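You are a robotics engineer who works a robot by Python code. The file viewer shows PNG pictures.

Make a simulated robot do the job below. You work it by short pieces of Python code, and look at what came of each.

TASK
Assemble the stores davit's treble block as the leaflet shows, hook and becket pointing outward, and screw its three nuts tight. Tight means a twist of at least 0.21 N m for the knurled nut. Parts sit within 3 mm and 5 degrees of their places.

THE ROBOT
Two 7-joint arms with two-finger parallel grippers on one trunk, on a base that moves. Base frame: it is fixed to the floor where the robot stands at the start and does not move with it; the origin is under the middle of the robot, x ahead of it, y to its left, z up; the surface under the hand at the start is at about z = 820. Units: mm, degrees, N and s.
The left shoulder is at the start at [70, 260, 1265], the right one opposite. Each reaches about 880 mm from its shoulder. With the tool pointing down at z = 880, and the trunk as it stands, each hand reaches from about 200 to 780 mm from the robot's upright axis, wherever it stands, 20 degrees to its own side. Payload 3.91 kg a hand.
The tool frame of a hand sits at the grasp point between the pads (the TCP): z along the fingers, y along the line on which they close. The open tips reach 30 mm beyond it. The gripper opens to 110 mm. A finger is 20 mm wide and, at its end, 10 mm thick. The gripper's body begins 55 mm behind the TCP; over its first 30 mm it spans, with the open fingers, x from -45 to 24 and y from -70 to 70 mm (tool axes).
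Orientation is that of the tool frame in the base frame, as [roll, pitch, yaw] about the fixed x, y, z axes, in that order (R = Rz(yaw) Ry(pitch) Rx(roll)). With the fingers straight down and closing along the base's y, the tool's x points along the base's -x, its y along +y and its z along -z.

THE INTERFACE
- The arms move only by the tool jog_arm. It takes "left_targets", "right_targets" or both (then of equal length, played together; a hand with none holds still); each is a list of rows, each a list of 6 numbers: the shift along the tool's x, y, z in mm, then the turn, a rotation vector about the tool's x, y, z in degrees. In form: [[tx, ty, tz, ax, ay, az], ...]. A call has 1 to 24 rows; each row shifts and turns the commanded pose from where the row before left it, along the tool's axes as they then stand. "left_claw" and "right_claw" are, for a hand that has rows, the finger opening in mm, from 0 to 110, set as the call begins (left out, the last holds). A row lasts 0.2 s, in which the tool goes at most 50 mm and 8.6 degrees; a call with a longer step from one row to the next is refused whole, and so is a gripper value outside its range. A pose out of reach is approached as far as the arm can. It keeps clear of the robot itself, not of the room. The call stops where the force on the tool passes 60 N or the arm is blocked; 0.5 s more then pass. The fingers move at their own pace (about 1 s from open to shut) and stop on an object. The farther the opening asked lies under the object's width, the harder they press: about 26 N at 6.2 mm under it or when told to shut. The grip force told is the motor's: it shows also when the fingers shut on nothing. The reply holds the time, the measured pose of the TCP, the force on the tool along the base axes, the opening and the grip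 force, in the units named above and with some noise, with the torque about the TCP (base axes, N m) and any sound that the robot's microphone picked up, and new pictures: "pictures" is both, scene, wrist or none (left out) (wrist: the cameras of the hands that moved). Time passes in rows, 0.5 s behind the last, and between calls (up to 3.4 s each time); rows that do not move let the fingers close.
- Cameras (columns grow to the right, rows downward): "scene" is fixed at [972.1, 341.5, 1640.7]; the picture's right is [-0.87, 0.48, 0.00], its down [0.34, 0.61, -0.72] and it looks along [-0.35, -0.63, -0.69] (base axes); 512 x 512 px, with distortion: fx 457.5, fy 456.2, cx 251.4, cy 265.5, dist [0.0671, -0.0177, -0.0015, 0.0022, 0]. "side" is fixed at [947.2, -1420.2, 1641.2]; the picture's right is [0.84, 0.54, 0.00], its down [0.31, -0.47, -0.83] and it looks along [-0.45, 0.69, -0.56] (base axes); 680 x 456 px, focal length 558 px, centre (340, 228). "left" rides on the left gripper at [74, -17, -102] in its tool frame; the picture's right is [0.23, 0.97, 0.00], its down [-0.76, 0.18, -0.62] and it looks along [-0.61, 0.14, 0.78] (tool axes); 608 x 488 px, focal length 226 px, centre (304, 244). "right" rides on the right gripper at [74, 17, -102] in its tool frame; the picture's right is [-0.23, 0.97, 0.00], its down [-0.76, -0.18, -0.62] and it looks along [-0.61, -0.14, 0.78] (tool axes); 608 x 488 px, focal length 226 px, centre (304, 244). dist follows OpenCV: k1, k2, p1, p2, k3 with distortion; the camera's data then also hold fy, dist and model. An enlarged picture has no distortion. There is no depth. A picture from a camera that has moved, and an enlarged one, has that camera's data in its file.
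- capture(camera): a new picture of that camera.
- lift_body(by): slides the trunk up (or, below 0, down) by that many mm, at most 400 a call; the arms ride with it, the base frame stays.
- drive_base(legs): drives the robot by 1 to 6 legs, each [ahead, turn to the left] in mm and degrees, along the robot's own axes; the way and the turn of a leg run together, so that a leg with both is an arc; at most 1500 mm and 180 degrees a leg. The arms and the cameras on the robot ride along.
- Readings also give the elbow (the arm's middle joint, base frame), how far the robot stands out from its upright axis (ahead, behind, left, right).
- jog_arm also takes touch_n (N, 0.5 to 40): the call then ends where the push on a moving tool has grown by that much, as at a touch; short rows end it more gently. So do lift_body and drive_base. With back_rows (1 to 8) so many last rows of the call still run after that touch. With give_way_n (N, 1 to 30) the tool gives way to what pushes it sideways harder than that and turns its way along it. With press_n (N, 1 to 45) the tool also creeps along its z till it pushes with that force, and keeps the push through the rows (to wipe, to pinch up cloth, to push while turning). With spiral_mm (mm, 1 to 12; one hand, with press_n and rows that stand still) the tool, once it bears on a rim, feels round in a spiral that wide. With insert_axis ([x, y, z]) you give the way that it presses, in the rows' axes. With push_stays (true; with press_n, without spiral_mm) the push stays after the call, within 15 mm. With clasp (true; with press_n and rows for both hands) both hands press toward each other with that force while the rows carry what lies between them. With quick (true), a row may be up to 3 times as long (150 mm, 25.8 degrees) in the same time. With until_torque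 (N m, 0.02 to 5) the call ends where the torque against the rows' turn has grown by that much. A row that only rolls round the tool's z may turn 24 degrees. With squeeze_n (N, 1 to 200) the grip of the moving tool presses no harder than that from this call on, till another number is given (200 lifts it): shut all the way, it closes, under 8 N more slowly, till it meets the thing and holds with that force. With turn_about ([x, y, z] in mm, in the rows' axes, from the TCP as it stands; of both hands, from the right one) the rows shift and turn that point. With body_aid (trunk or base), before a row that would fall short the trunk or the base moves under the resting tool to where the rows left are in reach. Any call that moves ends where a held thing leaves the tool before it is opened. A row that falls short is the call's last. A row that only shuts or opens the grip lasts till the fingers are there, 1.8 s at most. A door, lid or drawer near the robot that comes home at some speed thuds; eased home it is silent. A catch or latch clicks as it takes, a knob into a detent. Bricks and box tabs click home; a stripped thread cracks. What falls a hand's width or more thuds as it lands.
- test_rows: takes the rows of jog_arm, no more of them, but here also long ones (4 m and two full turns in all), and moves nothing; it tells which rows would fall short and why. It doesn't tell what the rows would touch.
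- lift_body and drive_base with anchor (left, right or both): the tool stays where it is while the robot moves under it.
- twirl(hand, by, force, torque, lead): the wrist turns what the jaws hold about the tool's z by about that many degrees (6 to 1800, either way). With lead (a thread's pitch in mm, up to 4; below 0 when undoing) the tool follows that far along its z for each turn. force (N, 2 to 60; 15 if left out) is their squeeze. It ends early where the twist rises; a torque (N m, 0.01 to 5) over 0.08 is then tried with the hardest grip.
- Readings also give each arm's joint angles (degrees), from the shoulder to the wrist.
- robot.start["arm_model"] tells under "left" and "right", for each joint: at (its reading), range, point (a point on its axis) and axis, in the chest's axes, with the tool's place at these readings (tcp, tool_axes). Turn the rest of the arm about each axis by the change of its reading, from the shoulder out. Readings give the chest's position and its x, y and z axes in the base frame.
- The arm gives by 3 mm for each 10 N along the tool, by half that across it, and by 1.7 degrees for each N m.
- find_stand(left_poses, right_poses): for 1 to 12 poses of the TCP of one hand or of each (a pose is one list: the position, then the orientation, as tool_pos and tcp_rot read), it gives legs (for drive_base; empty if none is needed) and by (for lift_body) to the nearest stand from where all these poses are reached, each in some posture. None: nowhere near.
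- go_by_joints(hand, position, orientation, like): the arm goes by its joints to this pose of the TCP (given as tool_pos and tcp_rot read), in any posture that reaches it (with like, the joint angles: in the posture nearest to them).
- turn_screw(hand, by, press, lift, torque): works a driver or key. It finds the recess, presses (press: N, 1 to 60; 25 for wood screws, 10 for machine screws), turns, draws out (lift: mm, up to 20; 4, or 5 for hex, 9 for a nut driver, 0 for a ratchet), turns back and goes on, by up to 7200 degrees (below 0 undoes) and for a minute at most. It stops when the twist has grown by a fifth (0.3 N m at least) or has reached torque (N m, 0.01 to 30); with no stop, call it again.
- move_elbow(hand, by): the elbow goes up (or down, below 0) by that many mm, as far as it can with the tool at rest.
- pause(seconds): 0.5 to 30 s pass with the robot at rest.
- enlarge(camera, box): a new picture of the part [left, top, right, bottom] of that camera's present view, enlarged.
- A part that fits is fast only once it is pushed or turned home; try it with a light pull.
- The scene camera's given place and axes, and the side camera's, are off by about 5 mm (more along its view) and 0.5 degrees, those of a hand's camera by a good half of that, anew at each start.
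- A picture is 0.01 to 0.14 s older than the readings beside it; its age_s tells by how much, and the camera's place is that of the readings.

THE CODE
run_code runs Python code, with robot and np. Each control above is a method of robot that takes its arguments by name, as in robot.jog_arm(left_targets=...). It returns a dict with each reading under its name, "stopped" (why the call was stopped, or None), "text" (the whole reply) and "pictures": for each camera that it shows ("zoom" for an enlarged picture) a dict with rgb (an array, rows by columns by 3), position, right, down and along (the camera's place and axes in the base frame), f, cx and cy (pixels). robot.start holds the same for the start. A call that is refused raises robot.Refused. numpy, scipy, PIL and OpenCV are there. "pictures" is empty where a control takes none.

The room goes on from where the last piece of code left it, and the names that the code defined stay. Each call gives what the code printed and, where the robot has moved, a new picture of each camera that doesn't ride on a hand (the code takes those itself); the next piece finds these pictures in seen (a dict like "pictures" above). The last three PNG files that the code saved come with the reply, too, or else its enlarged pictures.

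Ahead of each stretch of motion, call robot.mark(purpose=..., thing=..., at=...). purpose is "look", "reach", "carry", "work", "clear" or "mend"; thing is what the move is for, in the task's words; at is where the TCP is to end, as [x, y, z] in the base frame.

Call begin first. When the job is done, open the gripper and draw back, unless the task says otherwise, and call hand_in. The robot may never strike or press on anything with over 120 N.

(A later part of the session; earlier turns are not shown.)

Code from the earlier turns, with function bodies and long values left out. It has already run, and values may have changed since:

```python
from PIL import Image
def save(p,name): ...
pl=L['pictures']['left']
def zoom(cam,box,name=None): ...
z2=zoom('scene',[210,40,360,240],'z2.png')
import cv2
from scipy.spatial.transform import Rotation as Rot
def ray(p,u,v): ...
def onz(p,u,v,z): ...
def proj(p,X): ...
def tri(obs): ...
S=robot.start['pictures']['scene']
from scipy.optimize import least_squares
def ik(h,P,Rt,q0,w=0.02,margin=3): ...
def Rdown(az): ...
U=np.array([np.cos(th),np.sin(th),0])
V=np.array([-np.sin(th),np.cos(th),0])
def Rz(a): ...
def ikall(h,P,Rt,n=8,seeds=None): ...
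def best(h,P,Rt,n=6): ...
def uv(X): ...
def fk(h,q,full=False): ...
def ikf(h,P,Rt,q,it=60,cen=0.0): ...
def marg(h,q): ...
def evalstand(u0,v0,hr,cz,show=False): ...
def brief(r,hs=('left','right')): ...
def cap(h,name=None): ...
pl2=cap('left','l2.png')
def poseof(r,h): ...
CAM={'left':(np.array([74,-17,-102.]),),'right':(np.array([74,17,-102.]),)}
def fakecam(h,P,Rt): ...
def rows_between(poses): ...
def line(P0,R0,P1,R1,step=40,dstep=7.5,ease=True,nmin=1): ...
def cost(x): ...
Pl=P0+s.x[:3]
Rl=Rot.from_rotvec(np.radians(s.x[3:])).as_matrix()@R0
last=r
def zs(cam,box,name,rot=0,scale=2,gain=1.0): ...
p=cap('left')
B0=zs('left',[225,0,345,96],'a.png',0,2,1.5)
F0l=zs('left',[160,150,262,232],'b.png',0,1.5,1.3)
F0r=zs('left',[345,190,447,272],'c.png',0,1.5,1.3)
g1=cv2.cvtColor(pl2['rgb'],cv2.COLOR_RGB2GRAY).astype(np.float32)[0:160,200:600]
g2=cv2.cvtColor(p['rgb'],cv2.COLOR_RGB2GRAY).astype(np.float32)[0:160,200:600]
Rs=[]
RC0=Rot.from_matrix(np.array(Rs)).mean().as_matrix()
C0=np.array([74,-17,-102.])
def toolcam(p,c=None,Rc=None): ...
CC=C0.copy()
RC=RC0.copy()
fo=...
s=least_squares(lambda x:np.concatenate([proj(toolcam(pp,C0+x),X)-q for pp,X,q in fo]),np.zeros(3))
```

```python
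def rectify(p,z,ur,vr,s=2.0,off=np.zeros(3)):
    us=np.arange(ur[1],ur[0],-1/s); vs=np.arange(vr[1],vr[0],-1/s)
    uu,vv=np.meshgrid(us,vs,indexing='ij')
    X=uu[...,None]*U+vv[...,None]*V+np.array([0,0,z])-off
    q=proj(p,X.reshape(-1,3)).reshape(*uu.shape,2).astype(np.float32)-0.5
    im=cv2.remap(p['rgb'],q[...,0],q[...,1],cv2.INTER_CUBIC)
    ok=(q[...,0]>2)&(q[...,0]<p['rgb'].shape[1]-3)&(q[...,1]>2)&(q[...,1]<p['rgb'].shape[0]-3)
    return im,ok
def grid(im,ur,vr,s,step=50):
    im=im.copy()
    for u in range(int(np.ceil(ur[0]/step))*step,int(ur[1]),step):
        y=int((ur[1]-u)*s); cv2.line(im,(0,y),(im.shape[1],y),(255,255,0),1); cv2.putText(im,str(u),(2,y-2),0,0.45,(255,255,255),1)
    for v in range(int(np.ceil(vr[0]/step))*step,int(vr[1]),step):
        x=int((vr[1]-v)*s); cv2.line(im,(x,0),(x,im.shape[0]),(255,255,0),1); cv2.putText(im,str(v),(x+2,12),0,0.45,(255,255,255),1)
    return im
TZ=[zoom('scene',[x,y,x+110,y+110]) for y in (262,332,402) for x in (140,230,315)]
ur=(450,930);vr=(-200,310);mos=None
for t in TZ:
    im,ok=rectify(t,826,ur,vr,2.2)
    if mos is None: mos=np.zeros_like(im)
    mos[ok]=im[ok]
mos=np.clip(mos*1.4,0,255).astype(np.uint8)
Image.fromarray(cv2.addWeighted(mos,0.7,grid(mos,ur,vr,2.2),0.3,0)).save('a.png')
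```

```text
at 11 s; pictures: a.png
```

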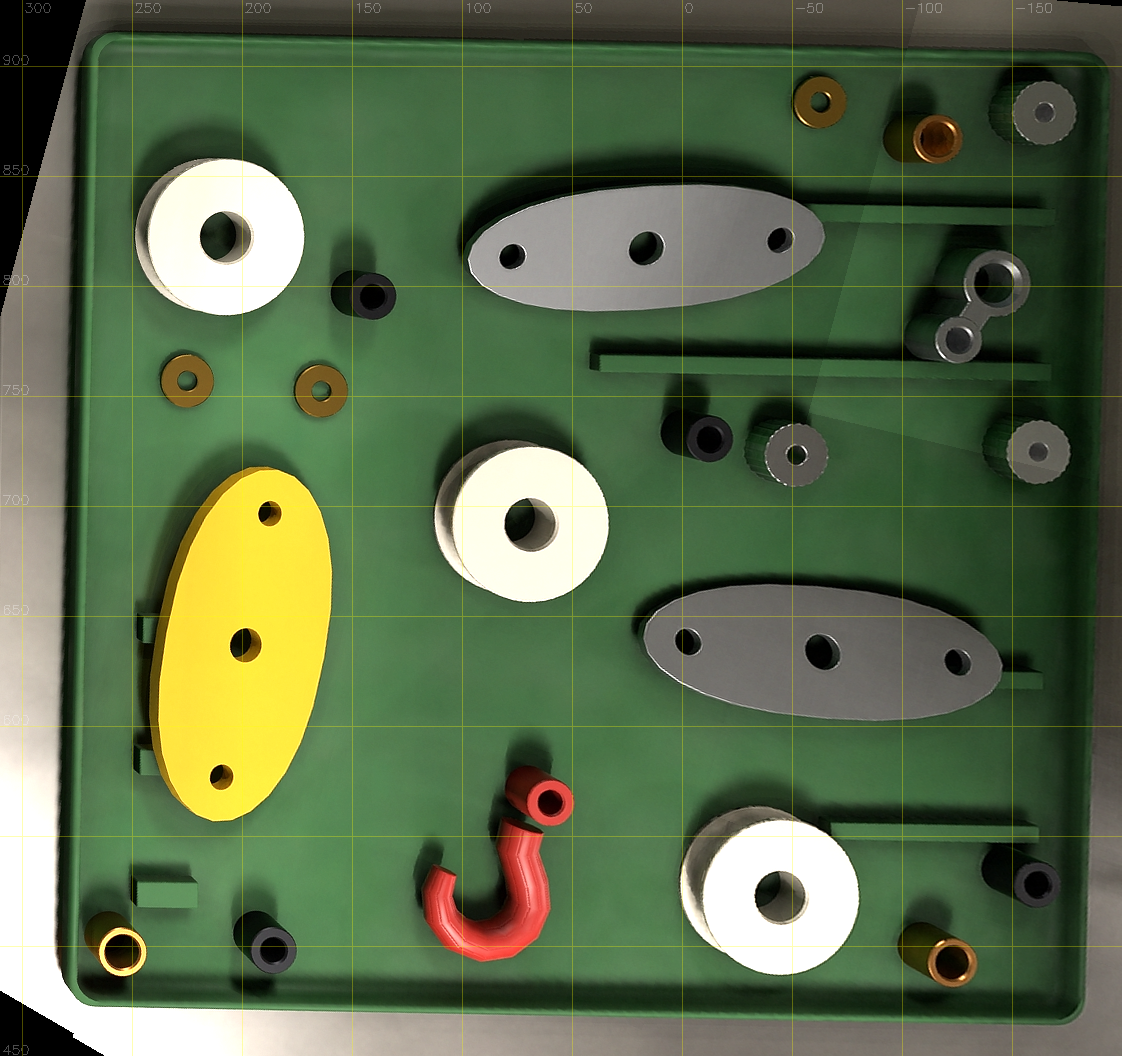

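```python
def campose2tool(p,h='left'):
    Rw=np.array([p['right'],p['down'],p['along']]).T
    u_,_,vt=np.linalg.svd(Rw); Rw=u_@vt
    Rt=Rw@(RC0 if h=='left' else CAM['right'][1]).T
    return np.array(p['position'])-Rt@(C0 if h=='left' else np.array([74,17,-102.])),Rt
def avgpose(L): return np.mean([x[0] for x in L],0),Rot.from_matrix(np.array([x[1] for x in L])).mean().as_matrix()
cmd={'left':avgpose([campose2tool(pl2),campose2tool(p),poseof(last,'left'),(np.array([429.6,-600.4,1191.3]),poseof(last,'left')[1])]),'right':(Pl,Rl)}
print(cmd['left'][0])
VIEWS=[]   # one entry per standstill of the left hand
def newview(r,tag=''):
    pc=robot.capture(camera='left')['pictures']['left']
    v=dict(tag=tag,cmd=cmd['left'],read=poseof(r,'left'),camp=campose2tool(pc),full=pc,z={},w=r['left_gripper_width'],q=r['left_joint angles'])
    v['pose']=avgpose([v['read'],v['camp']]); VIEWS.append(v); return v
V0=dict(tag='start',cmd=cmd['left'],pose=cmd['left'],full=p,z={'block':B0},w=109.9); VIEWS.append(V0)
def jog(h,poses,claw=None,quiet=False,**kw):
    global last
    rows=rows_between(poses); a={h+'_targets':rows}
    if claw is not None: a[h+'_claw']=claw
    r=robot.jog_arm(**a,**kw); last=r
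    cmd[h]=poses[-1]
    P,R=poseof(r,h)
    if not quiet:
        print(f"t={r['time_s']} n={len(rows)} stop={r['stopped']} pos={P} err={P-cmd[h][0]} rerr={np.degrees(Rot.from_matrix(R@cmd[h][1].T).as_rotvec())} F={r[h+'_wrist_force']} M={r[h+'_moment']} w={r[h+'_gripper_width']} g={r[h+'_finger_force']} q={r[h+'_joint angles']} cz={r['chest position'][2]}")
        extra=[l for l in r['text'].split('\n') if not any(l.startswith(k) for k in ('time_s','left_','right_','trunk travel','robot x','stands out','chest '))]
        if extra: print('   ',extra)
    return r
def wcam(v,p=None,pose=None):
    P,R=v['pose'] if pose is None else pose; p=v['full'] if p is None else p; Rw=R@RC
    return dict(position=P+R@CC,right=Rw[:,0],down=Rw[:,1],along=Rw[:,2],f=p['f'],cx=p['cx'],cy=p['cy'],rgb=p['rgb'])
def zoomat(v,pts,name,minw=102,pad=10,show=None,scale=1.5,gain=1.3):
    q=proj(wcam(v),np.atleast_2d(pts)); lo=q.min(0)-pad; hi=q.max(0)+pad; c=(lo+hi)/2
    w=max(minw,hi[0]-lo[0],(hi[1]-lo[1])*608/488); w=min(w,608); hh=w*488/608
    x=float(np.clip(c[0]-w/2,0,608-w)); y=float(np.clip(c[1]-hh/2,0,488-hh))
    z=zoom('left',[x,y,x+w,y+hh]); v['z'][name]=z
    if show: Image.fromarray(np.clip(z['rgb']*gain,0,255).astype(np.uint8)).resize((int(608*scale),int(488*scale)),Image.LANCZOS).save(show)
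    return z
CC=C0+[-2.2,-0.7,-3.0]
AZ=-104.8
Pa=np.array([475.,-270,935]); Pm=np.array([445.,-440,1085])
path1=line(*cmd['left'],Pm,Rdown(-80)); path2=line(Pm,Rdown(-80),Pa,Rdown(AZ))
print(robot.test_rows(left_targets=rows_between(path1+path2[1:]))['text'])
robot.mark(purpose='reach',thing='black spacer',at=[475,-270,865])
r=jog('left',path1,claw=75)
v1=newview(r,'mid'); print(v1['camp'][0],v1['read'][0])
STUD=np.array([[346.8,-510.3,912],[330.9,-568.6,912],[315.2,-627,912]])
_=zoomat(v1,np.r_[STUD,STUD-[0,0,90]+[25,0,0],STUD-[0,0,90]-[25,0,0]],'block',show='a.png',pad=20)
save(v1['full'],'b.png')
```

```text
[ 429.33 -600.75 1191.78]
every row is in reach
t=13.3 n=7 stop=None pos=[ 444.7 -436.6 1084.8] err=[-0.3  3.4 -0.2] rerr=[-0.39 -0.07  0.4 ] F=[-1.0, -0.3, 0.0] M=[0.02, -0.01, 0.03] w=74.8 g=0.1 q=[114.0, 23.1, -114.0, 125.8, -65.8, 9.6, 159.1] cz=1305.3
    ["left joints allow a turn about the tool's z of: [330.0, -10.0]"]
[ 443.27 -439.29 1086.21] [ 444.7 -436.6 1084.8]
at 13 s; pictures: scene, side, a.png, b.png
```

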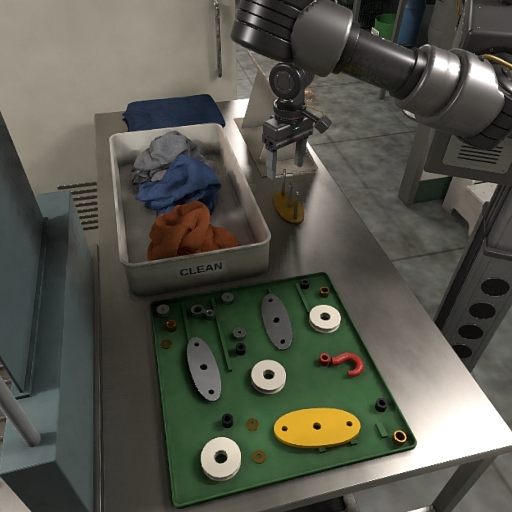

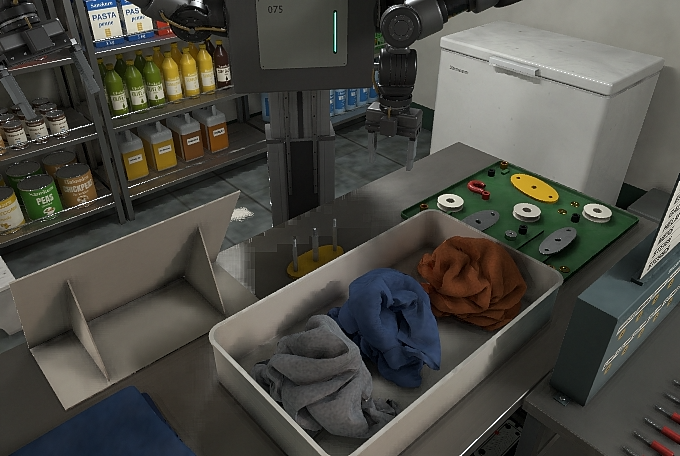

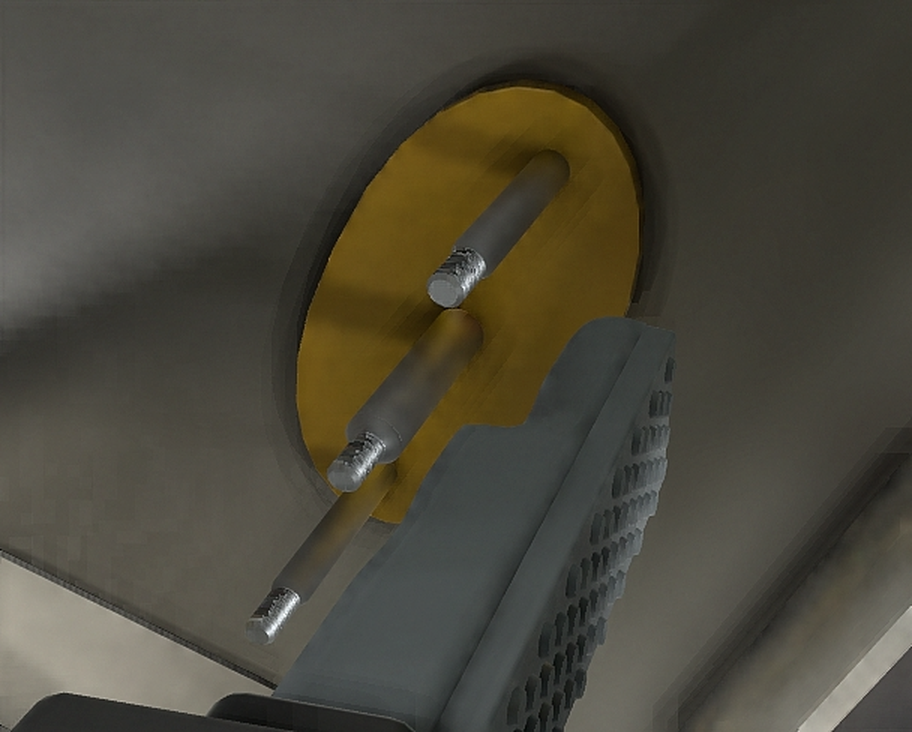

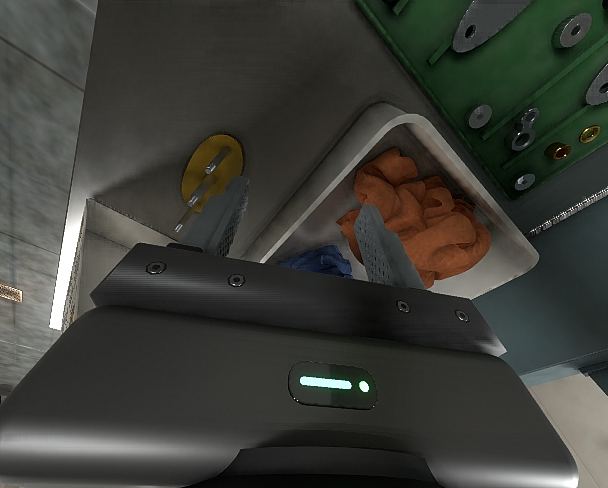

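```python
pc=cap('left'); print(campose2tool(pc)[0])
v1['z']['tray1']=zoom('left',[455,85,600,201]); v1['z']['tray2']=zoom('left',[440,0,608,135]); v1['z']['fr']=zoom('left',[320,185,422,267])
r=jog('left',path2+[path2[-1]],claw=42)
v2=newview(r,'hover spA'); print(v2['camp'][0],v2['read'][0])
_=zoomat(v2,[[475,-270,835]],'sp',show='a.png')
save(v2['full'],'b.png')
```

```text
[ 443.27 -439.29 1086.21]
t=15.6 n=9 stop=None pos=[ 474.8 -268.1  934. ] err=[-0.2  1.9 -1. ] rerr=[ 0.14 -0.24  0.2 ] F=[0.1, 0.1, 0.0] M=[-0.01, -0.01, -0.03] w=42.2 g=0.0 q=[91.4, 44.9, -125.0, 138.9, -65.6, -24.1, 122.3] cz=1306.3
    ["left joints allow a turn about the tool's z of: [290.0, -50.0]"]
[ 475.07 -268.06  935.48] [ 474.8 -268.1  934. ]
at 16 s; pictures: scene, side, a.png, b.png
```

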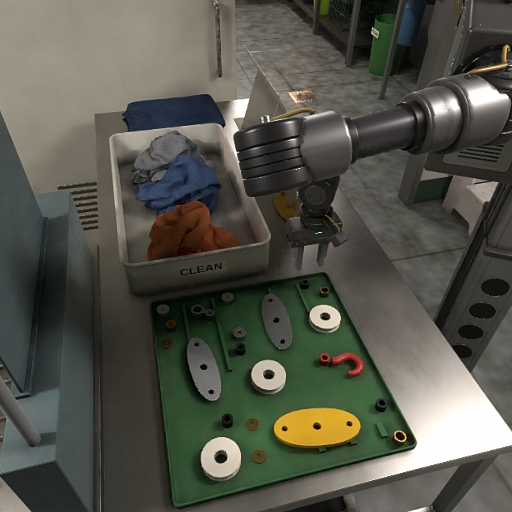

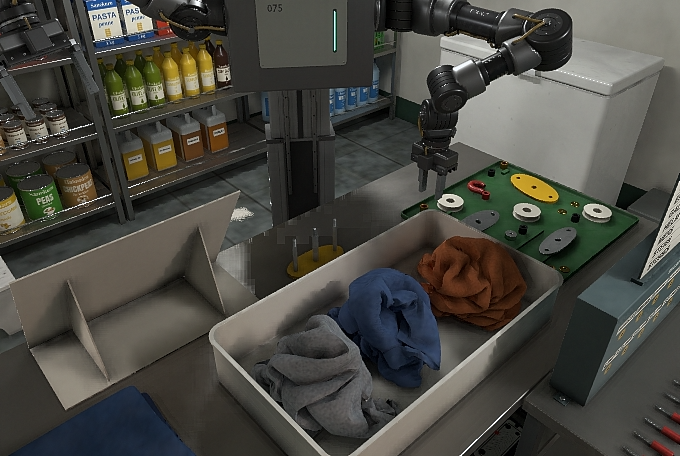

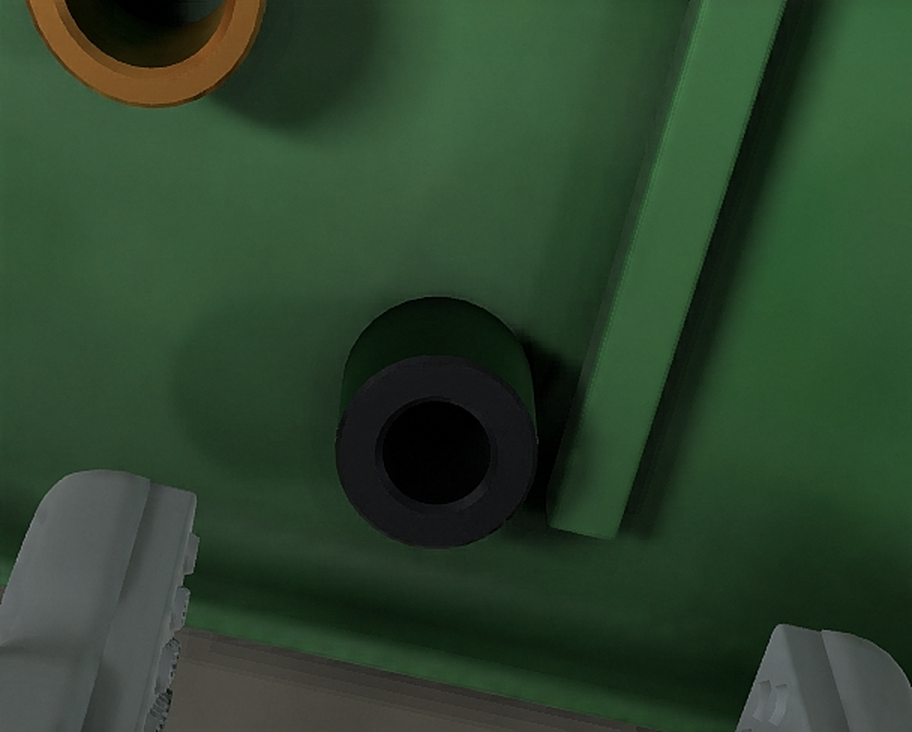

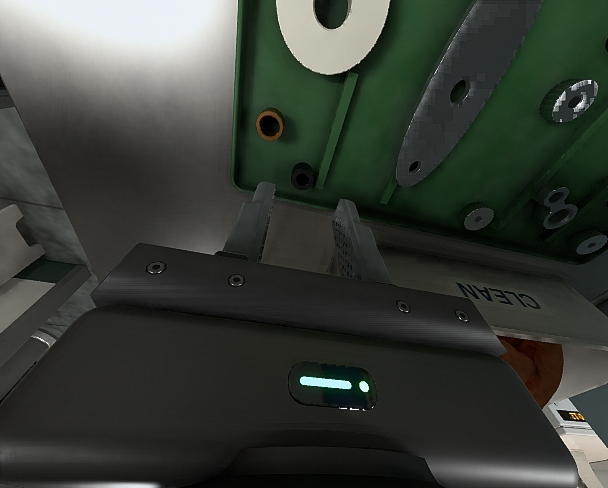

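```python
from scipy.ndimage import map_coordinates, gaussian_filter
def prep(p,sig=0.8):
    a=np.sqrt(np.asarray(p['rgb'],np.float32)+4)*16
    return np.stack([gaussian_filter(a[...,k],sig) for k in range(3)],-1)
def samp(img,q):
    sh=q.shape[:-1]; q=q.reshape(-1,2)-0.5
    out=np.stack([map_coordinates(img[...,k],[q[:,1],q[:,0]],order=1,mode='nearest') for k in range(3)],-1)
    ok=(q[:,0]>1)&(q[:,1]>1)&(q[:,0]<img.shape[1]-2)&(q[:,1]<img.shape[0]-2)
    return out.reshape(*sh,3),ok.reshape(sh)
def basis(n):
    n=np.asarray(n,float);n=n/np.linalg.norm(n); e1=np.array([1.,0,0])-n*n[0]; e1/=np.linalg.norm(e1); return e1,np.cross(n,e1),n
def rays(cam,q):
    q=np.atleast_2d(q); d=np.array(cam['along'])+np.outer((q[:,0]-cam['cx'])/cam['f'],cam['right'])+np.outer((q[:,1]-cam['cy'])/cam['f'],cam['down']); return d
def onplane(cam,q,X,n=(0,0,1)):
    d=rays(cam,q); o=np.array(cam['position']); n=np.asarray(n,float); return o+d*(((np.asarray(X)-o)@n)/(d@n))[:,None]
def fitcircle(cam,X,r,search=0,tol=0.7,arc=None,n=(0,0,1),fixr=False,img=None,N=90):
    img=prep(cam) if img is None else img; e1,e2,n=basis(n); X=np.array(X,float)
    a=np.radians(np.linspace(0,360,N,endpoint=False) if arc is None else np.concatenate([np.linspace(s,e,max(6,int(N*(e-s)/360))) for s,e in np.atleast_2d(arc)]))
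    dirs=np.outer(np.cos(a),e1)+np.outer(np.sin(a),e2)
    px=np.linalg.norm(X-cam['position'])/cam['f']; dd=max(1.2*px,0.12)
    if search:
        g=np.arange(-search,search+.01,max(0.25,search/16)); ox,oy=np.meshgrid(g,g); O=X+ox.reshape(-1,1)*e1+oy.reshape(-1,1)*e2
        dd2=max(dd,0.3)
        i1,k1=samp(img,proj(cam,(O[:,None]+dirs*(r+dd2)).reshape(-1,3)).reshape(len(O),-1,2)); i0,k0=samp(img,proj(cam,(O[:,None]+dirs*(r-dd2)).reshape(-1,3)).reshape(len(O),-1,2))
        sc=(np.sqrt(np.linalg.norm(i1-i0,axis=-1))*k1*k0).mean(1); X=O[np.argmax(sc)]
    for it,t in enumerate((tol,tol*0.6,tol*0.45)):
        t=max(t,1.5*px); rr=r+np.linspace(-t,t,25)
        Pp=X+dirs[:,None]*(rr+dd*0.6)[None,:,None]; Pm_=X+dirs[:,None]*(rr-dd*0.6)[None,:,None]
        i1,k1=samp(img,proj(cam,Pp.reshape(-1,3)).reshape(len(a),-1,2)); i0,k0=samp(img,proj(cam,Pm_.reshape(-1,3)).reshape(len(a),-1,2))
        G=np.linalg.norm(i1-i0,axis=-1)*k1*k0; j=G.argmax(1); gm=G.max(1); ok=(j>0)&(j<24)&(gm>max(1.5,0.15*np.median(gm)))
        if ok.sum()<6: return None
        E=X+dirs[ok]*rr[j[ok]][:,None]; xy=np.c_[(E-X)@e1,(E-X)@e2]
        s=least_squares(lambda x:np.hypot(xy[:,0]-x[0],xy[:,1]-x[1])-(r if fixr else x[2]),[0,0,r],loss='cauchy',f_scale=max(0.05,0.5*px))
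        X=X+s.x[0]*e1+s.x[1]*e2; r=r if fixr else s.x[2]
    inl=np.abs(s.fun)<max(0.12,1.2*px)
    return dict(X=X,r=r,pts=proj(cam,E[inl]),frac=inl.sum()/len(a),rms=float(np.sqrt(np.mean(s.fun[inl]**2))),n=n)
def overlay(cam,fits,name=None,scale=1.5,gain=1.4,extra=None):
    im=cv2.resize(np.clip(cam['rgb']*gain,0,255).astype(np.uint8),None,fx=scale,fy=scale,interpolation=cv2.INTER_CUBIC)
    for f in fits:
        if f is None: continue
        for q in f['pts']: cv2.circle(im,(int(q[0]*scale),int(q[1]*scale)),1,(255,0,255),-1)
        q=proj(cam,f['X'])*scale; cv2.drawMarker(im,(int(q[0]),int(q[1])),(0,255,255),0,8,1)
    if extra is not None:
        for q in proj(cam,np.atleast_2d(extra))*scale: cv2.circle(im,(int(q[0]),int(q[1])),1,(0,255,0),-1)
    if name: Image.fromarray(im).save(name)
    return im
def sheet(ims,name,cols=2):
    while len(ims)%cols: ims=ims+[np.zeros_like(ims[0])]
    Image.fromarray(np.vstack([np.hstack(ims[i:i+cols]) for i in range(0,len(ims),cols)])).save(name)
v2['z']['bush']=zoom('left',[220,85,322,167]); v2['z']['plate']=zoom('left',[380,60,540,188]); v2['z']['tray1']=zoom('left',[455,165,608,288]); v2['z']['nutB']=zoom('left',[506,60,608,142]); v2['z']['sheave']=zoom('left',[265,0,400,108]);v2['z']['fing']=zoom('left',[235,170,375,282])
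sheet([np.clip(z['rgb']*1.4,0,255).astype(np.uint8) for z in (v1['z']['tray1'],v1['z']['tray2'],v2['z']['tray1'],v2['z']['plate'])],'a.png')
sheet([np.clip(z['rgb']*1.4,0,255).astype(np.uint8) for z in (v2['z']['bush'],v2['z']['nutB'],v2['z']['sheave'],v2['z']['fing'])],'b.png')
```

```text
at 16 s; pictures: a.png, b.png
```

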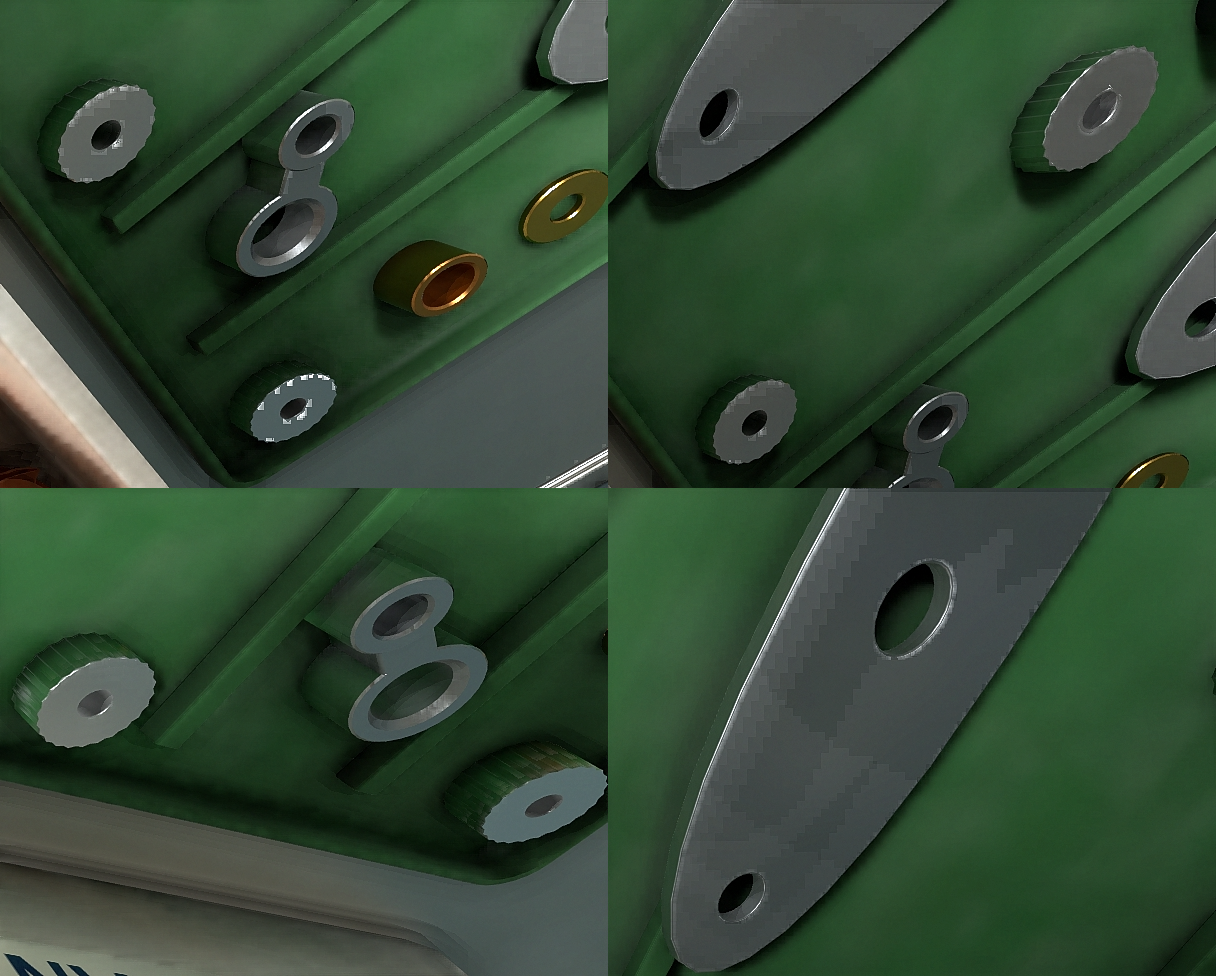

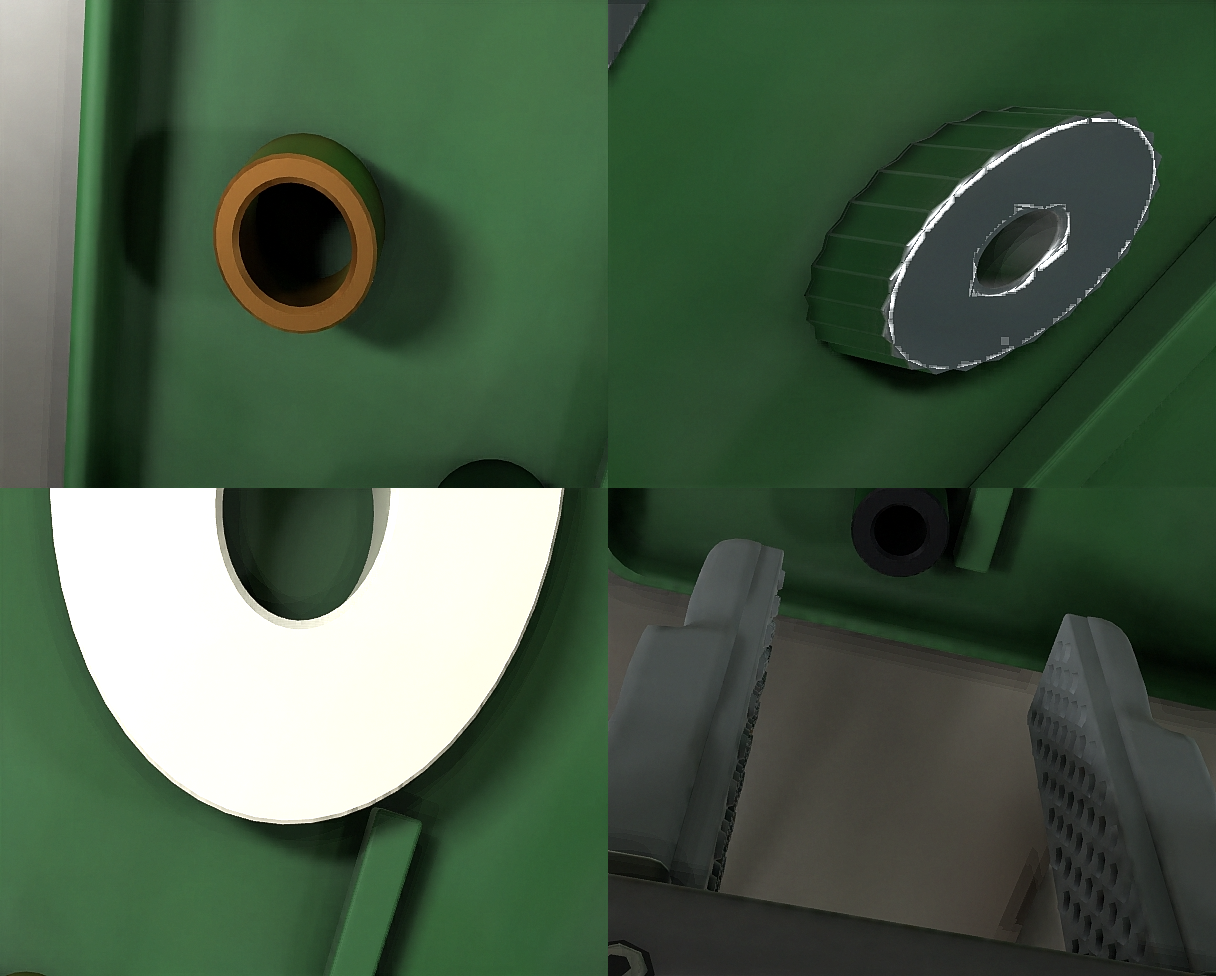

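```python
OBS=[]  # (view, zoom, name, u, v)
def ob(v,zn,**k):
    for n,q in k.items(): OBS.append((v,v['z'][zn],n,np.array(q,float)))
ob(v1,'tray1',nutA=(107,134),bk_s=(317,134),bk_l=(287,230),bushC=(449,284),washC=(566,206),nutC=(293,408))
ob(v1,'tray2',pA_e=(111,115),nutB=(492,109),nutA=(148,423),bk_s=(327,422))
ob(v2,'tray1',nutA=(95,215),bk_s=(402,127),bk_l=(418,205),nutC=(544,317))
ob(v2,'plate',pA_e=(135,409),pA_c=(308,121)); ob(v2,'nutB',nutB=(413,249))
ob(V0,'block',s2=(57.5,311),s1=(270,201.5),s0=(503,83)); ob(v1,'block',s0=(296,194),s1=(228.7,318.7),s2=(172.7,421.3))
ob(v2,'sp',spA=(437/1.5,450/1.5)); ob(v2,'bush',bushA=(295,241))
FO=[(F0l,110,1,-1,(362,130)),(F0l,110,-1,-1,(362,300)),(F0r,110,1,1,(255.3,113.3)),(F0r,110,-1,1,(182.7,250)),
    (v2['z']['fing'],42.1,1,-1,(176,61)),(v2['z']['fing'],42.1,1,1,(459,125)),(v2['z']['fing'],42.1,-1,1,(419,225)),(v1['z']['block'],74.9,1,-1,(675/1.5,331/1.5))]
# scene-camera points, from the rectified map (a.png earlier) back to rays
def mapray(x,y): return (930-y/2.2)*U+(310-x/2.2)*V+np.array([0,0,826.])
SO={k:mapray(*q) for k,q in dict(nutA=(1038,452),nutB=(796,455),nutC=(1044,112),bk_s=(957,340),bk_l=(996,283),bushC=(938,138),washC=(820,102),pA_e=(958,661),pA_c=(823,651),pA_w=(688,641),spA=(1037,884),bushA=(952,962),
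  sheaveA=(781,897),sheaveB=(531,524),sheaveC=(226,237),spB=(273,950),spC=(710,438),spD=(372,296),bushB=(122,951),washA=(321,390),washB=(187,380),hook=(550,802),pB_e=(781,239),pB_c=(646,248),pB_w=(512,256),y_c=(245,644),y_n=(221,777),y_f=(270,513)).items()}
SC=np.array(S['position'],float)
SO['s0']=onz(z2,289,388,826);SO['s1']=onz(z2,271,358,826);SO['s2']=onz(z2,254,328,826)
def bundle(verbose=True):
    global CC,RC,PT,SCN
    names=sorted({o[2] for o in OBS}); vs=[v for v in VIEWS if any(o[0] is v for o in OBS)]
    X0=[]
    for n in names:
        oo=[(wcam(v,z),*q) for v,z,m,q in OBS if m==n]
        if n in SO: oo.append((S,*proj(S,SO[n])))
        X0.append(tri(oo)[0] if len(oo)>1 else onz(*oo[0],840))
    nv=len(vs)
    def unpack(x):
        return C0+x[:3],RC0@Rot.from_rotvec(np.radians(x[3:6])).as_matrix(),x[6],x[7],x[8:14],x[14:14+6*nv].reshape(nv,6),x[14+6*nv:].reshape(-1,3)
    def f(x):
        c,Rc,dl,hw,sc,dv,X=unpack(x); out=[x[:3]/3,x[3:6]/0.3,[(dl-0.7)/0.4,(hw-10)/0.2],sc[:3]/6,sc[3:]/0.5,(dv[:,:3]/0.55).ravel(),(dv[:,3:]/0.06).ravel()]
        cams={}
        for v,d in zip(vs,dv):
            P=v['pose'][0]+d[:3];R=Rot.from_rotvec(np.radians(d[3:])).as_matrix()@v['pose'][1]; cams[id(v)]=(P+R@c,R@Rc)
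        for v,z,n,q in OBS:
            o,Rw=cams[id(v)]; y=Rw.T@(X[names.index(n)]-o); out.append((np.array([z['cx'],z['cy']])+z['f']*y[:2]/y[2]-q)/1.0)
        for z,w,sx,sy,q in FO: out.append((proj(toolcam(z,c,Rc),(sx*hw,sy*(w/2+dl),30))-q)/2.0)
        Rs=Rot.from_rotvec(np.radians(sc[3:])).as_matrix()
        for i,n in enumerate(names):
            if n in SO:
                d=Rs@(SO[n]-SC); d/=np.linalg.norm(d); out.append(np.cross(X[i]-SC-sc[:3],d)/0.5)
        return np.concatenate(out)
    x0=np.r_[CC-C0,0,0,0,0.7,10,np.zeros(6+6*nv),np.ravel(X0)]
    s=least_squares(f,x0,loss='soft_l1',f_scale=2)
    CC,RC,dl,hw,sc,dv,X=unpack(s.x); sd=np.sqrt(np.diag(np.linalg.pinv(s.jac.T@s.jac)))
    PT=dict(zip(names,X)); SCN=(SC+sc[:3],Rot.from_rotvec(np.radians(sc[3:])).as_matrix())
    for v,d in zip(vs,dv): v['adj']=(v['pose'][0]+d[:3],Rot.from_rotvec(np.radians(d[3:])).as_matrix()@v['pose'][1])
    if verbose:
        print('mount',s.x[:6],'sd',sd[:6],'pad',dl,hw,'scene',sc,'rms',np.sqrt(np.mean(s.fun**2)),'max',np.abs(s.fun).max()); print(dv)
        for n in names: print(n,PT[n],uv(PT[n])[:2])
def scenept(n,z):
    o,Rs=SCN; d=Rs@(SO[n]-SC); return o+d*(z-o[2])/d[2]
bundle()
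```

```text
mount [-1.03 -0.96 -3.93 -0.26  0.01 -0.32] sd [0.56 0.58 0.69 0.19 0.18 0.1 ] pad 0.7433858190142173 9.93815313468818 scene [-0.58 -5.57  0.63  0.05  0.44 -0.2 ] rms 0.46917835609553693 max 2.765704247955341
[[-0.03 -0.19  0.03 -0.01  0.    0.02]
 [-0.11  0.36 -0.05  0.01 -0.01 -0.02]
 [ 0.15 -0.11  0.01 -0.01  0.01  0.01]]
bk_l [ 738.61 -323.57  840.06] [ 794.47 -138.05]
bk_s [ 718.31 -300.26  840.91] [ 769.2  -120.25]
bushA [ 447.74 -231.5   841.5 ] [ 490.03 -118.02]
bushC [ 807.9  -312.72  840.75] [ 859.18 -110.98]
nutA [ 659.1  -327.12  836.58] [ 718.11 -160.46]
nutB [ 684.03 -221.2   836.77] [717.05 -51.65]
nutC [ 807.04 -365.94  836.11] [ 871.03 -162.87]
pA_c [ 594.54 -212.86  835.03] [628.16 -64.9 ]
pA_e [ 576.01 -269.93  836.15] [ 623.77 -124.74]
s0 [ 346.18 -514.69  916.49] [ 458.96 -417.26]
s1 [ 330.54 -572.84  915.61] [ 457.64 -477.46]
s2 [ 315.11 -631.2   915.91] [ 456.58 -537.82]
spA [ 472.7  -276.58  841.62] [ 525.03 -155.84]
washC [ 833.91 -276.91  825.79] [875.89 -70.  ]
at 16 s; pictures: none, as the robot has not moved
```

```python
def scenecam(p):
    o,Rs=SCN; q=dict(p); q['position']=o
    for k in ('right','down','along'): q[k]=Rs@np.array(p[k])
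    return q
c=wcam(v2,v2['z']['sp'],v2['adj'])
f1=fitcircle(c,PT['spA'],10,search=1.5,arc=[(-190,-20)]); f2=fitcircle(c,f1['X']-[0,0,0.8],5.4,search=0.5,tol=0.5)
print(f1['X'],f1['r'],f1['frac'],f2['X'],f2['r'],f2['frac'])
for zb_ in (822,823,824,825):
    f3=fitcircle(c,[*f1['X'][:2],zb_],f1['r'],tol=0.9,arc=[(10,140)],fixr=True); print(zb_,f3['X']-f1['X'],f3['frac'])
cb=wcam(v2,v2['z']['bush'],v2['adj'])
g1=fitcircle(cb,PT['bushA'],11,search=1.5); g2=fitcircle(cb,g1['X']-[0,0,1],7.7,search=0.5); print(g1['X'],g1['r'],g2['X'],g2['r'])
Sc=scenecam(S)
print('rib',tri([(c,550/1.5,527/1.5),(Sc,*proj(S,mapray(1038,840)))]),tri([(c,619/1.5,537/1.5),(Sc,*proj(S,mapray(1038,826)))]))
# stud model drawn on the side view
cs=wcam(v1,v1['z']['block'],v1['adj'])
def circ(X,r,n=40): a=np.linspace(0,2*np.pi,n); return np.asarray(X)+r*np.c_[np.cos(a),np.sin(a),0*a]
ex=np.concatenate([circ([*PT['s0'][:2],z],r) for z,r in [(916,3),(915,4),(898,5),(828,5)]]+[circ([*PT['s1'][:2],z],r) for z,r in [(916,3),(895,7),(828,7)]])
overlay(cs,[],'a.png',2,1.5,ex)
sheet([overlay(c,[f1,f2,f3],None,1),overlay(cb,[g1,g2],None,1)],'b.png')
```

```text
[ 472.67 -277.04  841.62] 10.442657161419454 0.8571428571428571 [ 472.62 -277.31  840.82] 5.551956058433608 1.0
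822 [ -0.04  -1.   -19.62] 0.96875
823 [ -0.04  -0.67 -18.62] 0.96875
824 [ -0.04  -0.34 -17.62] 1.0
825 [ -0.03  -0.   -16.62] 1.0
[ 447.71 -232.19  841.5 ] 10.909076222115798 [ 447.59 -232.36  840.5 ] 7.539478913550522
rib (array([ 484.87, -290.67,  830.03]), [np.float64(0.05264753140583894), np.float64(0.052647531405786985)]) (array([ 492.32, -290.84,  832.09]), [np.float64(0.1776358562335803), np.float64(0.17763585623374561)])
at 16 s; pictures: a.png, b.png
```

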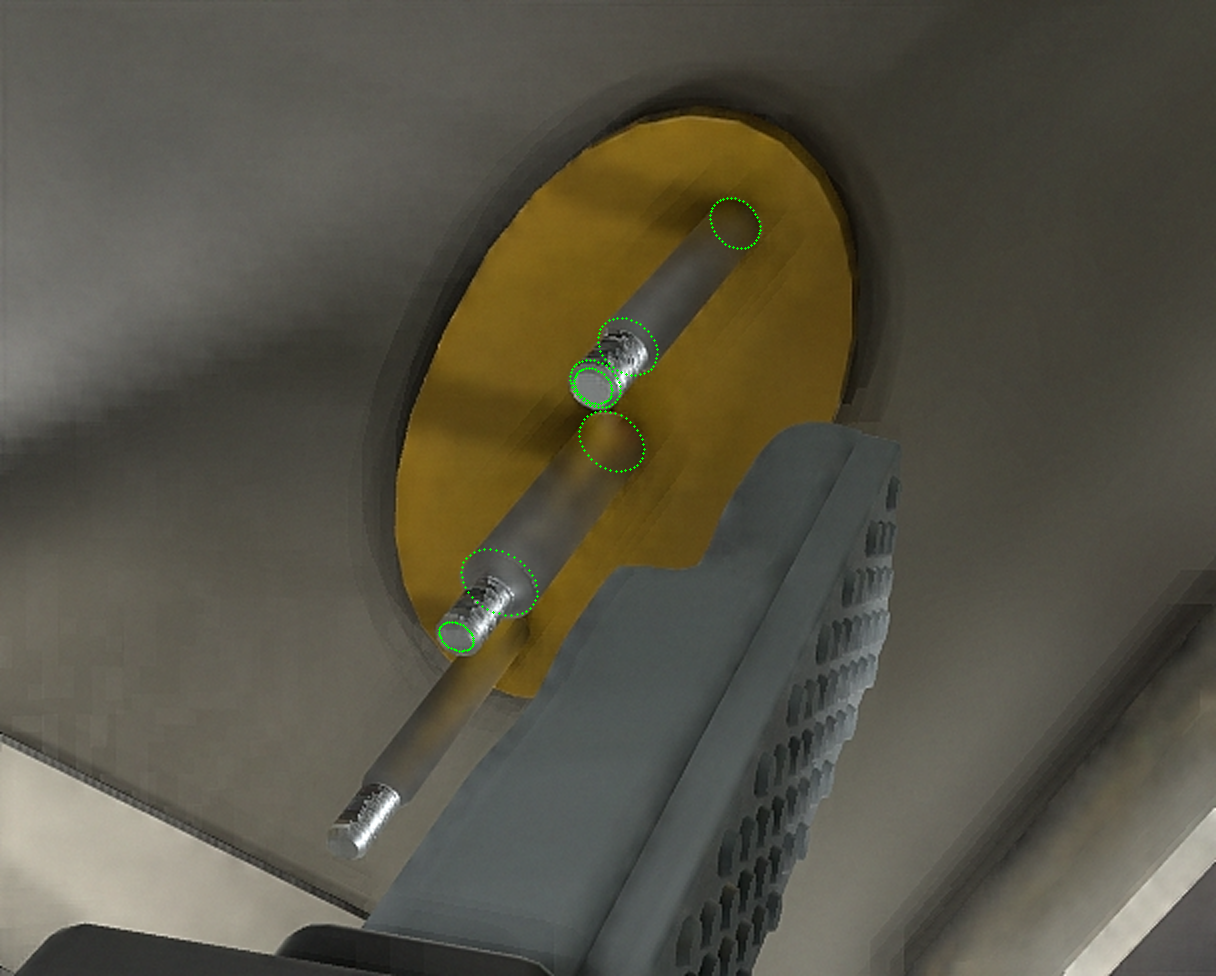

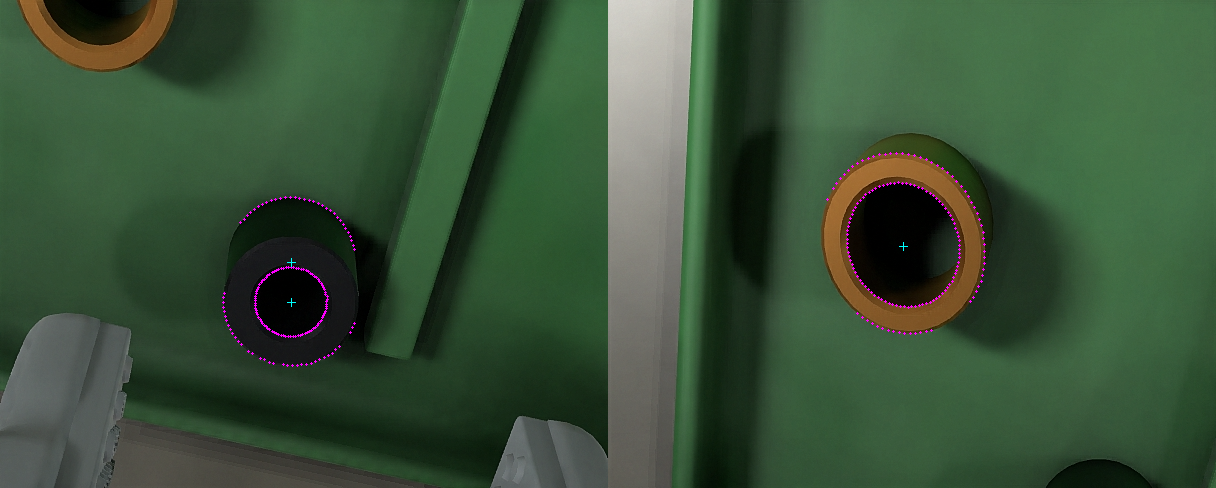

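```python
def target(P,R,act,h='left'):
    # commanded pose that brings the true pose 'act' to (P,R)
    Pc,Rc=cmd[h]; return Pc+(np.asarray(P,float)-act[0]),R@act[1].T@Rc
def hold(h,claw,n=1,**kw): return jog(h,[cmd[h]]*(n+1),claw=claw,**kw)
tp=target([*f1['X'][:2],841.6-8+30],Rdown(AZ),v2['adj'])
robot.mark(purpose='reach',thing='black spacer',at=[472.7,-277,863.6])
r=jog('left',line(*cmd['left'],*tp,step=15),claw=36,touch_n=6)
v3=newview(r,'at spA'); print(v3['pose'][0])
z=zoomat(v3,[PT['spA']],'sp',show='a.png')
c=wcam(v3,z); f=fitcircle(c,PT['spA']-[0,0,0.8],5.55,search=2); print(f['X'],f['r'],f['frac'], v3['pose'][1].T@(f['X']-v3['pose'][0]))
```

```text
t=18.9 n=6 stop=None pos=[ 473.1 -276.6  863.2] err=[ 0.52  2.25 -0.65] rerr=[ 0.11 -0.03  0.15] F=[-0.1, 0.2, 0.0] M=[0.01, 0.01, -0.02] w=35.8 g=0.0 q=[79.5, 43.4, -124.3, 127.8, -59.2, -30.5, 112.1] cz=1306.4
    ["left joints allow a turn about the tool's z of: [280.0, -60.0]"]
[ 473.48 -277.27  864.  ]
[ 473.22 -277.93  840.82] 5.601396833555429 1.0 [-0.64 -0.04 23.18]
at 19 s; pictures: scene, side, a.png
```

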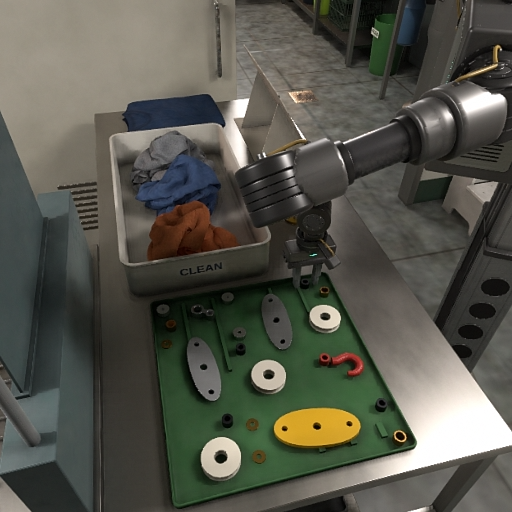

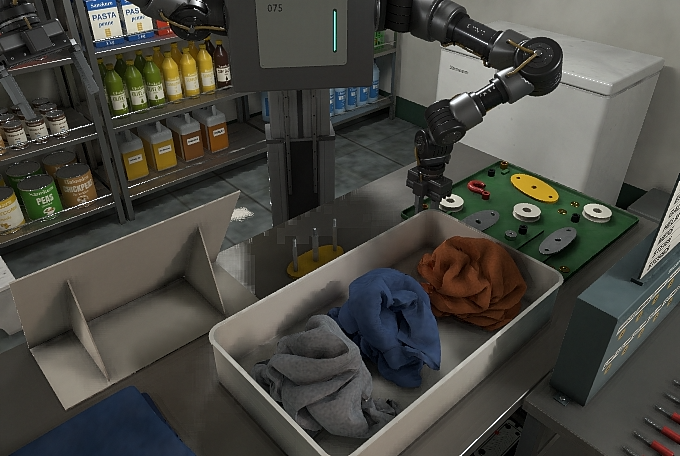

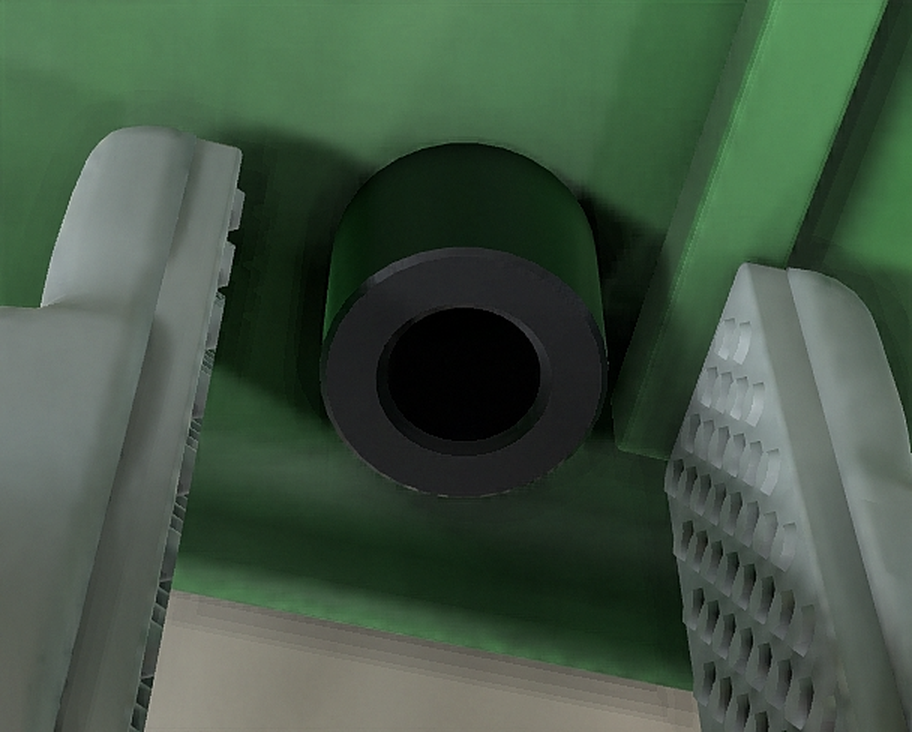

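```python
def bez(ctrl,R0,R1,step=42,dstep=7.5,rwin=(0.1,0.9),tail=1):
    ctrl=np.array(ctrl,float); t=np.linspace(0,1,300)[:,None]; pts=np.repeat(ctrl[None],300,0)
    while pts.shape[1]>1: pts=pts[:,:-1]*(1-t[...,None])+pts[:,1:]*t[...,None]
    pts=pts[:,0]; s=np.r_[0,np.cumsum(np.linalg.norm(np.diff(pts,axis=0),axis=1))]
    rv=Rot.from_matrix(R0.T@R1).as_rotvec() if not isinstance(R1,tuple) else np.array(R1[1]); 
    n=3
    while True:
        x=np.arange(n+1)/n; vel=np.minimum(1,np.minimum((np.arange(n)+0.7)/2.5,(n-np.arange(n)-0.4)/2.5)); x=np.r_[0,np.cumsum(vel)]/vel.sum()
        y=np.clip((x-rwin[0])/(rwin[1]-rwin[0]),0,1)
        if np.diff(x).max()*s[-1]<=step and np.diff(y).max()*np.degrees(np.linalg.norm(rv))<=dstep: break
        n+=1
    out=[(np.array([np.interp(xx*s[-1],s,pts[:,k]) for k in range(3)]),R0@Rot.from_rotvec(rv*yy).as_matrix()) for xx,yy in zip(x,y)]
    return out+[out[-1]]*tail
def arcpath(P1,R1,zc,h='left',k0=1.0,k1=1.0,**kw):
    P0,R0=cmd[h]; P1=np.asarray(P1,float)
    a=np.r_[P0[:2],max(P0[2],zc)]; b=np.r_[P1[:2],max(P1[2],zc)]
    return bez([P0,a,a,b,b,P1],R0,R1,**kw)
def run(h,poses,claw=None,**kw):
    while len(poses)>25:
        jog(h,poses[:25],claw=claw,**kw); poses=poses[24:]
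    return jog(h,poses,claw=claw,**kw)
ob(v3,'sp',spA=proj(c,f['X']+[0,0,0.8]))
r=hold('left',0)
v4=newview(r,'grip spA')
def intool(v,z,rad,zt,search=2.0,x0=(0,0),**kw):
    c=toolcam(z); c['rgb']=z['rgb']; f=fitcircle(c,[x0[0],x0[1],zt],rad,search=search,**kw); return f,c
HB=[250,150,352,232]
z=zoom('left',HB); v4['z']['held']=z; f4,c4=intool(v4,z,5.55,23.2); print('in hand',f4['X'],f4['r'],f4['frac'])
OFF=np.array([0.4,1.9,-0.2])   # true minus commanded
hov=np.r_[PT['s2'][:2],916+40+22]
robot.mark(purpose='carry',thing='black spacer',at=[315,-631,870])
pth=arcpath(hov-OFF,Rdown(AZ),990)
r=run('left',pth)
v5=newview(r,'hover s2')
z=zoom('left',HB); v5['z']['held']=z; f5,c5=intool(v5,z,5.55,23.2); print('in hand',f5['X'],f5['r'],f5['frac'])
overlay(c5,[f5],'a.png',1.5)
save(v5['full'],'b.png')
```

```text
t=19.7 n=1 stop=None pos=[ 473.3 -275.5  863.6] err=[ 0.72  3.35 -0.25] rerr=[ 0.11 -0.03  0.15] F=[0.3, 1.6, 1.5] M=[0.05, -0.02, 0.03] w=19.5 g=26.3 q=[79.7, 43.5, -124.3, 127.9, -59.4, -30.4, 112.2] cz=1307.6
    ["left joints allow a turn about the tool's z of: [280.0, -60.0]"]
in hand [-0.9  -0.06 23.2 ] 5.563212699925064 0.9555555555555556
t=23.0 n=15 stop=None pos=[ 315.3 -631.9  979.1] err=[0.59 1.2  0.9 ] rerr=[-0.17  0.15 -0.  ] F=[0.1, 0.0, -0.9] M=[0.0, -0.01, -0.02] w=19.5 g=26.5 q=[96.5, -12.1, -113.3, 79.3, -66.7, 10.7, 126.3] cz=1300.4
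    ["left joints allow a turn about the tool's z of: [170.0, -50.0]"]
in hand [-0.88 -0.07 23.2 ] 5.565846682649648 0.9333333333333333
at 23 s; pictures: scene, side, a.png, b.png
```

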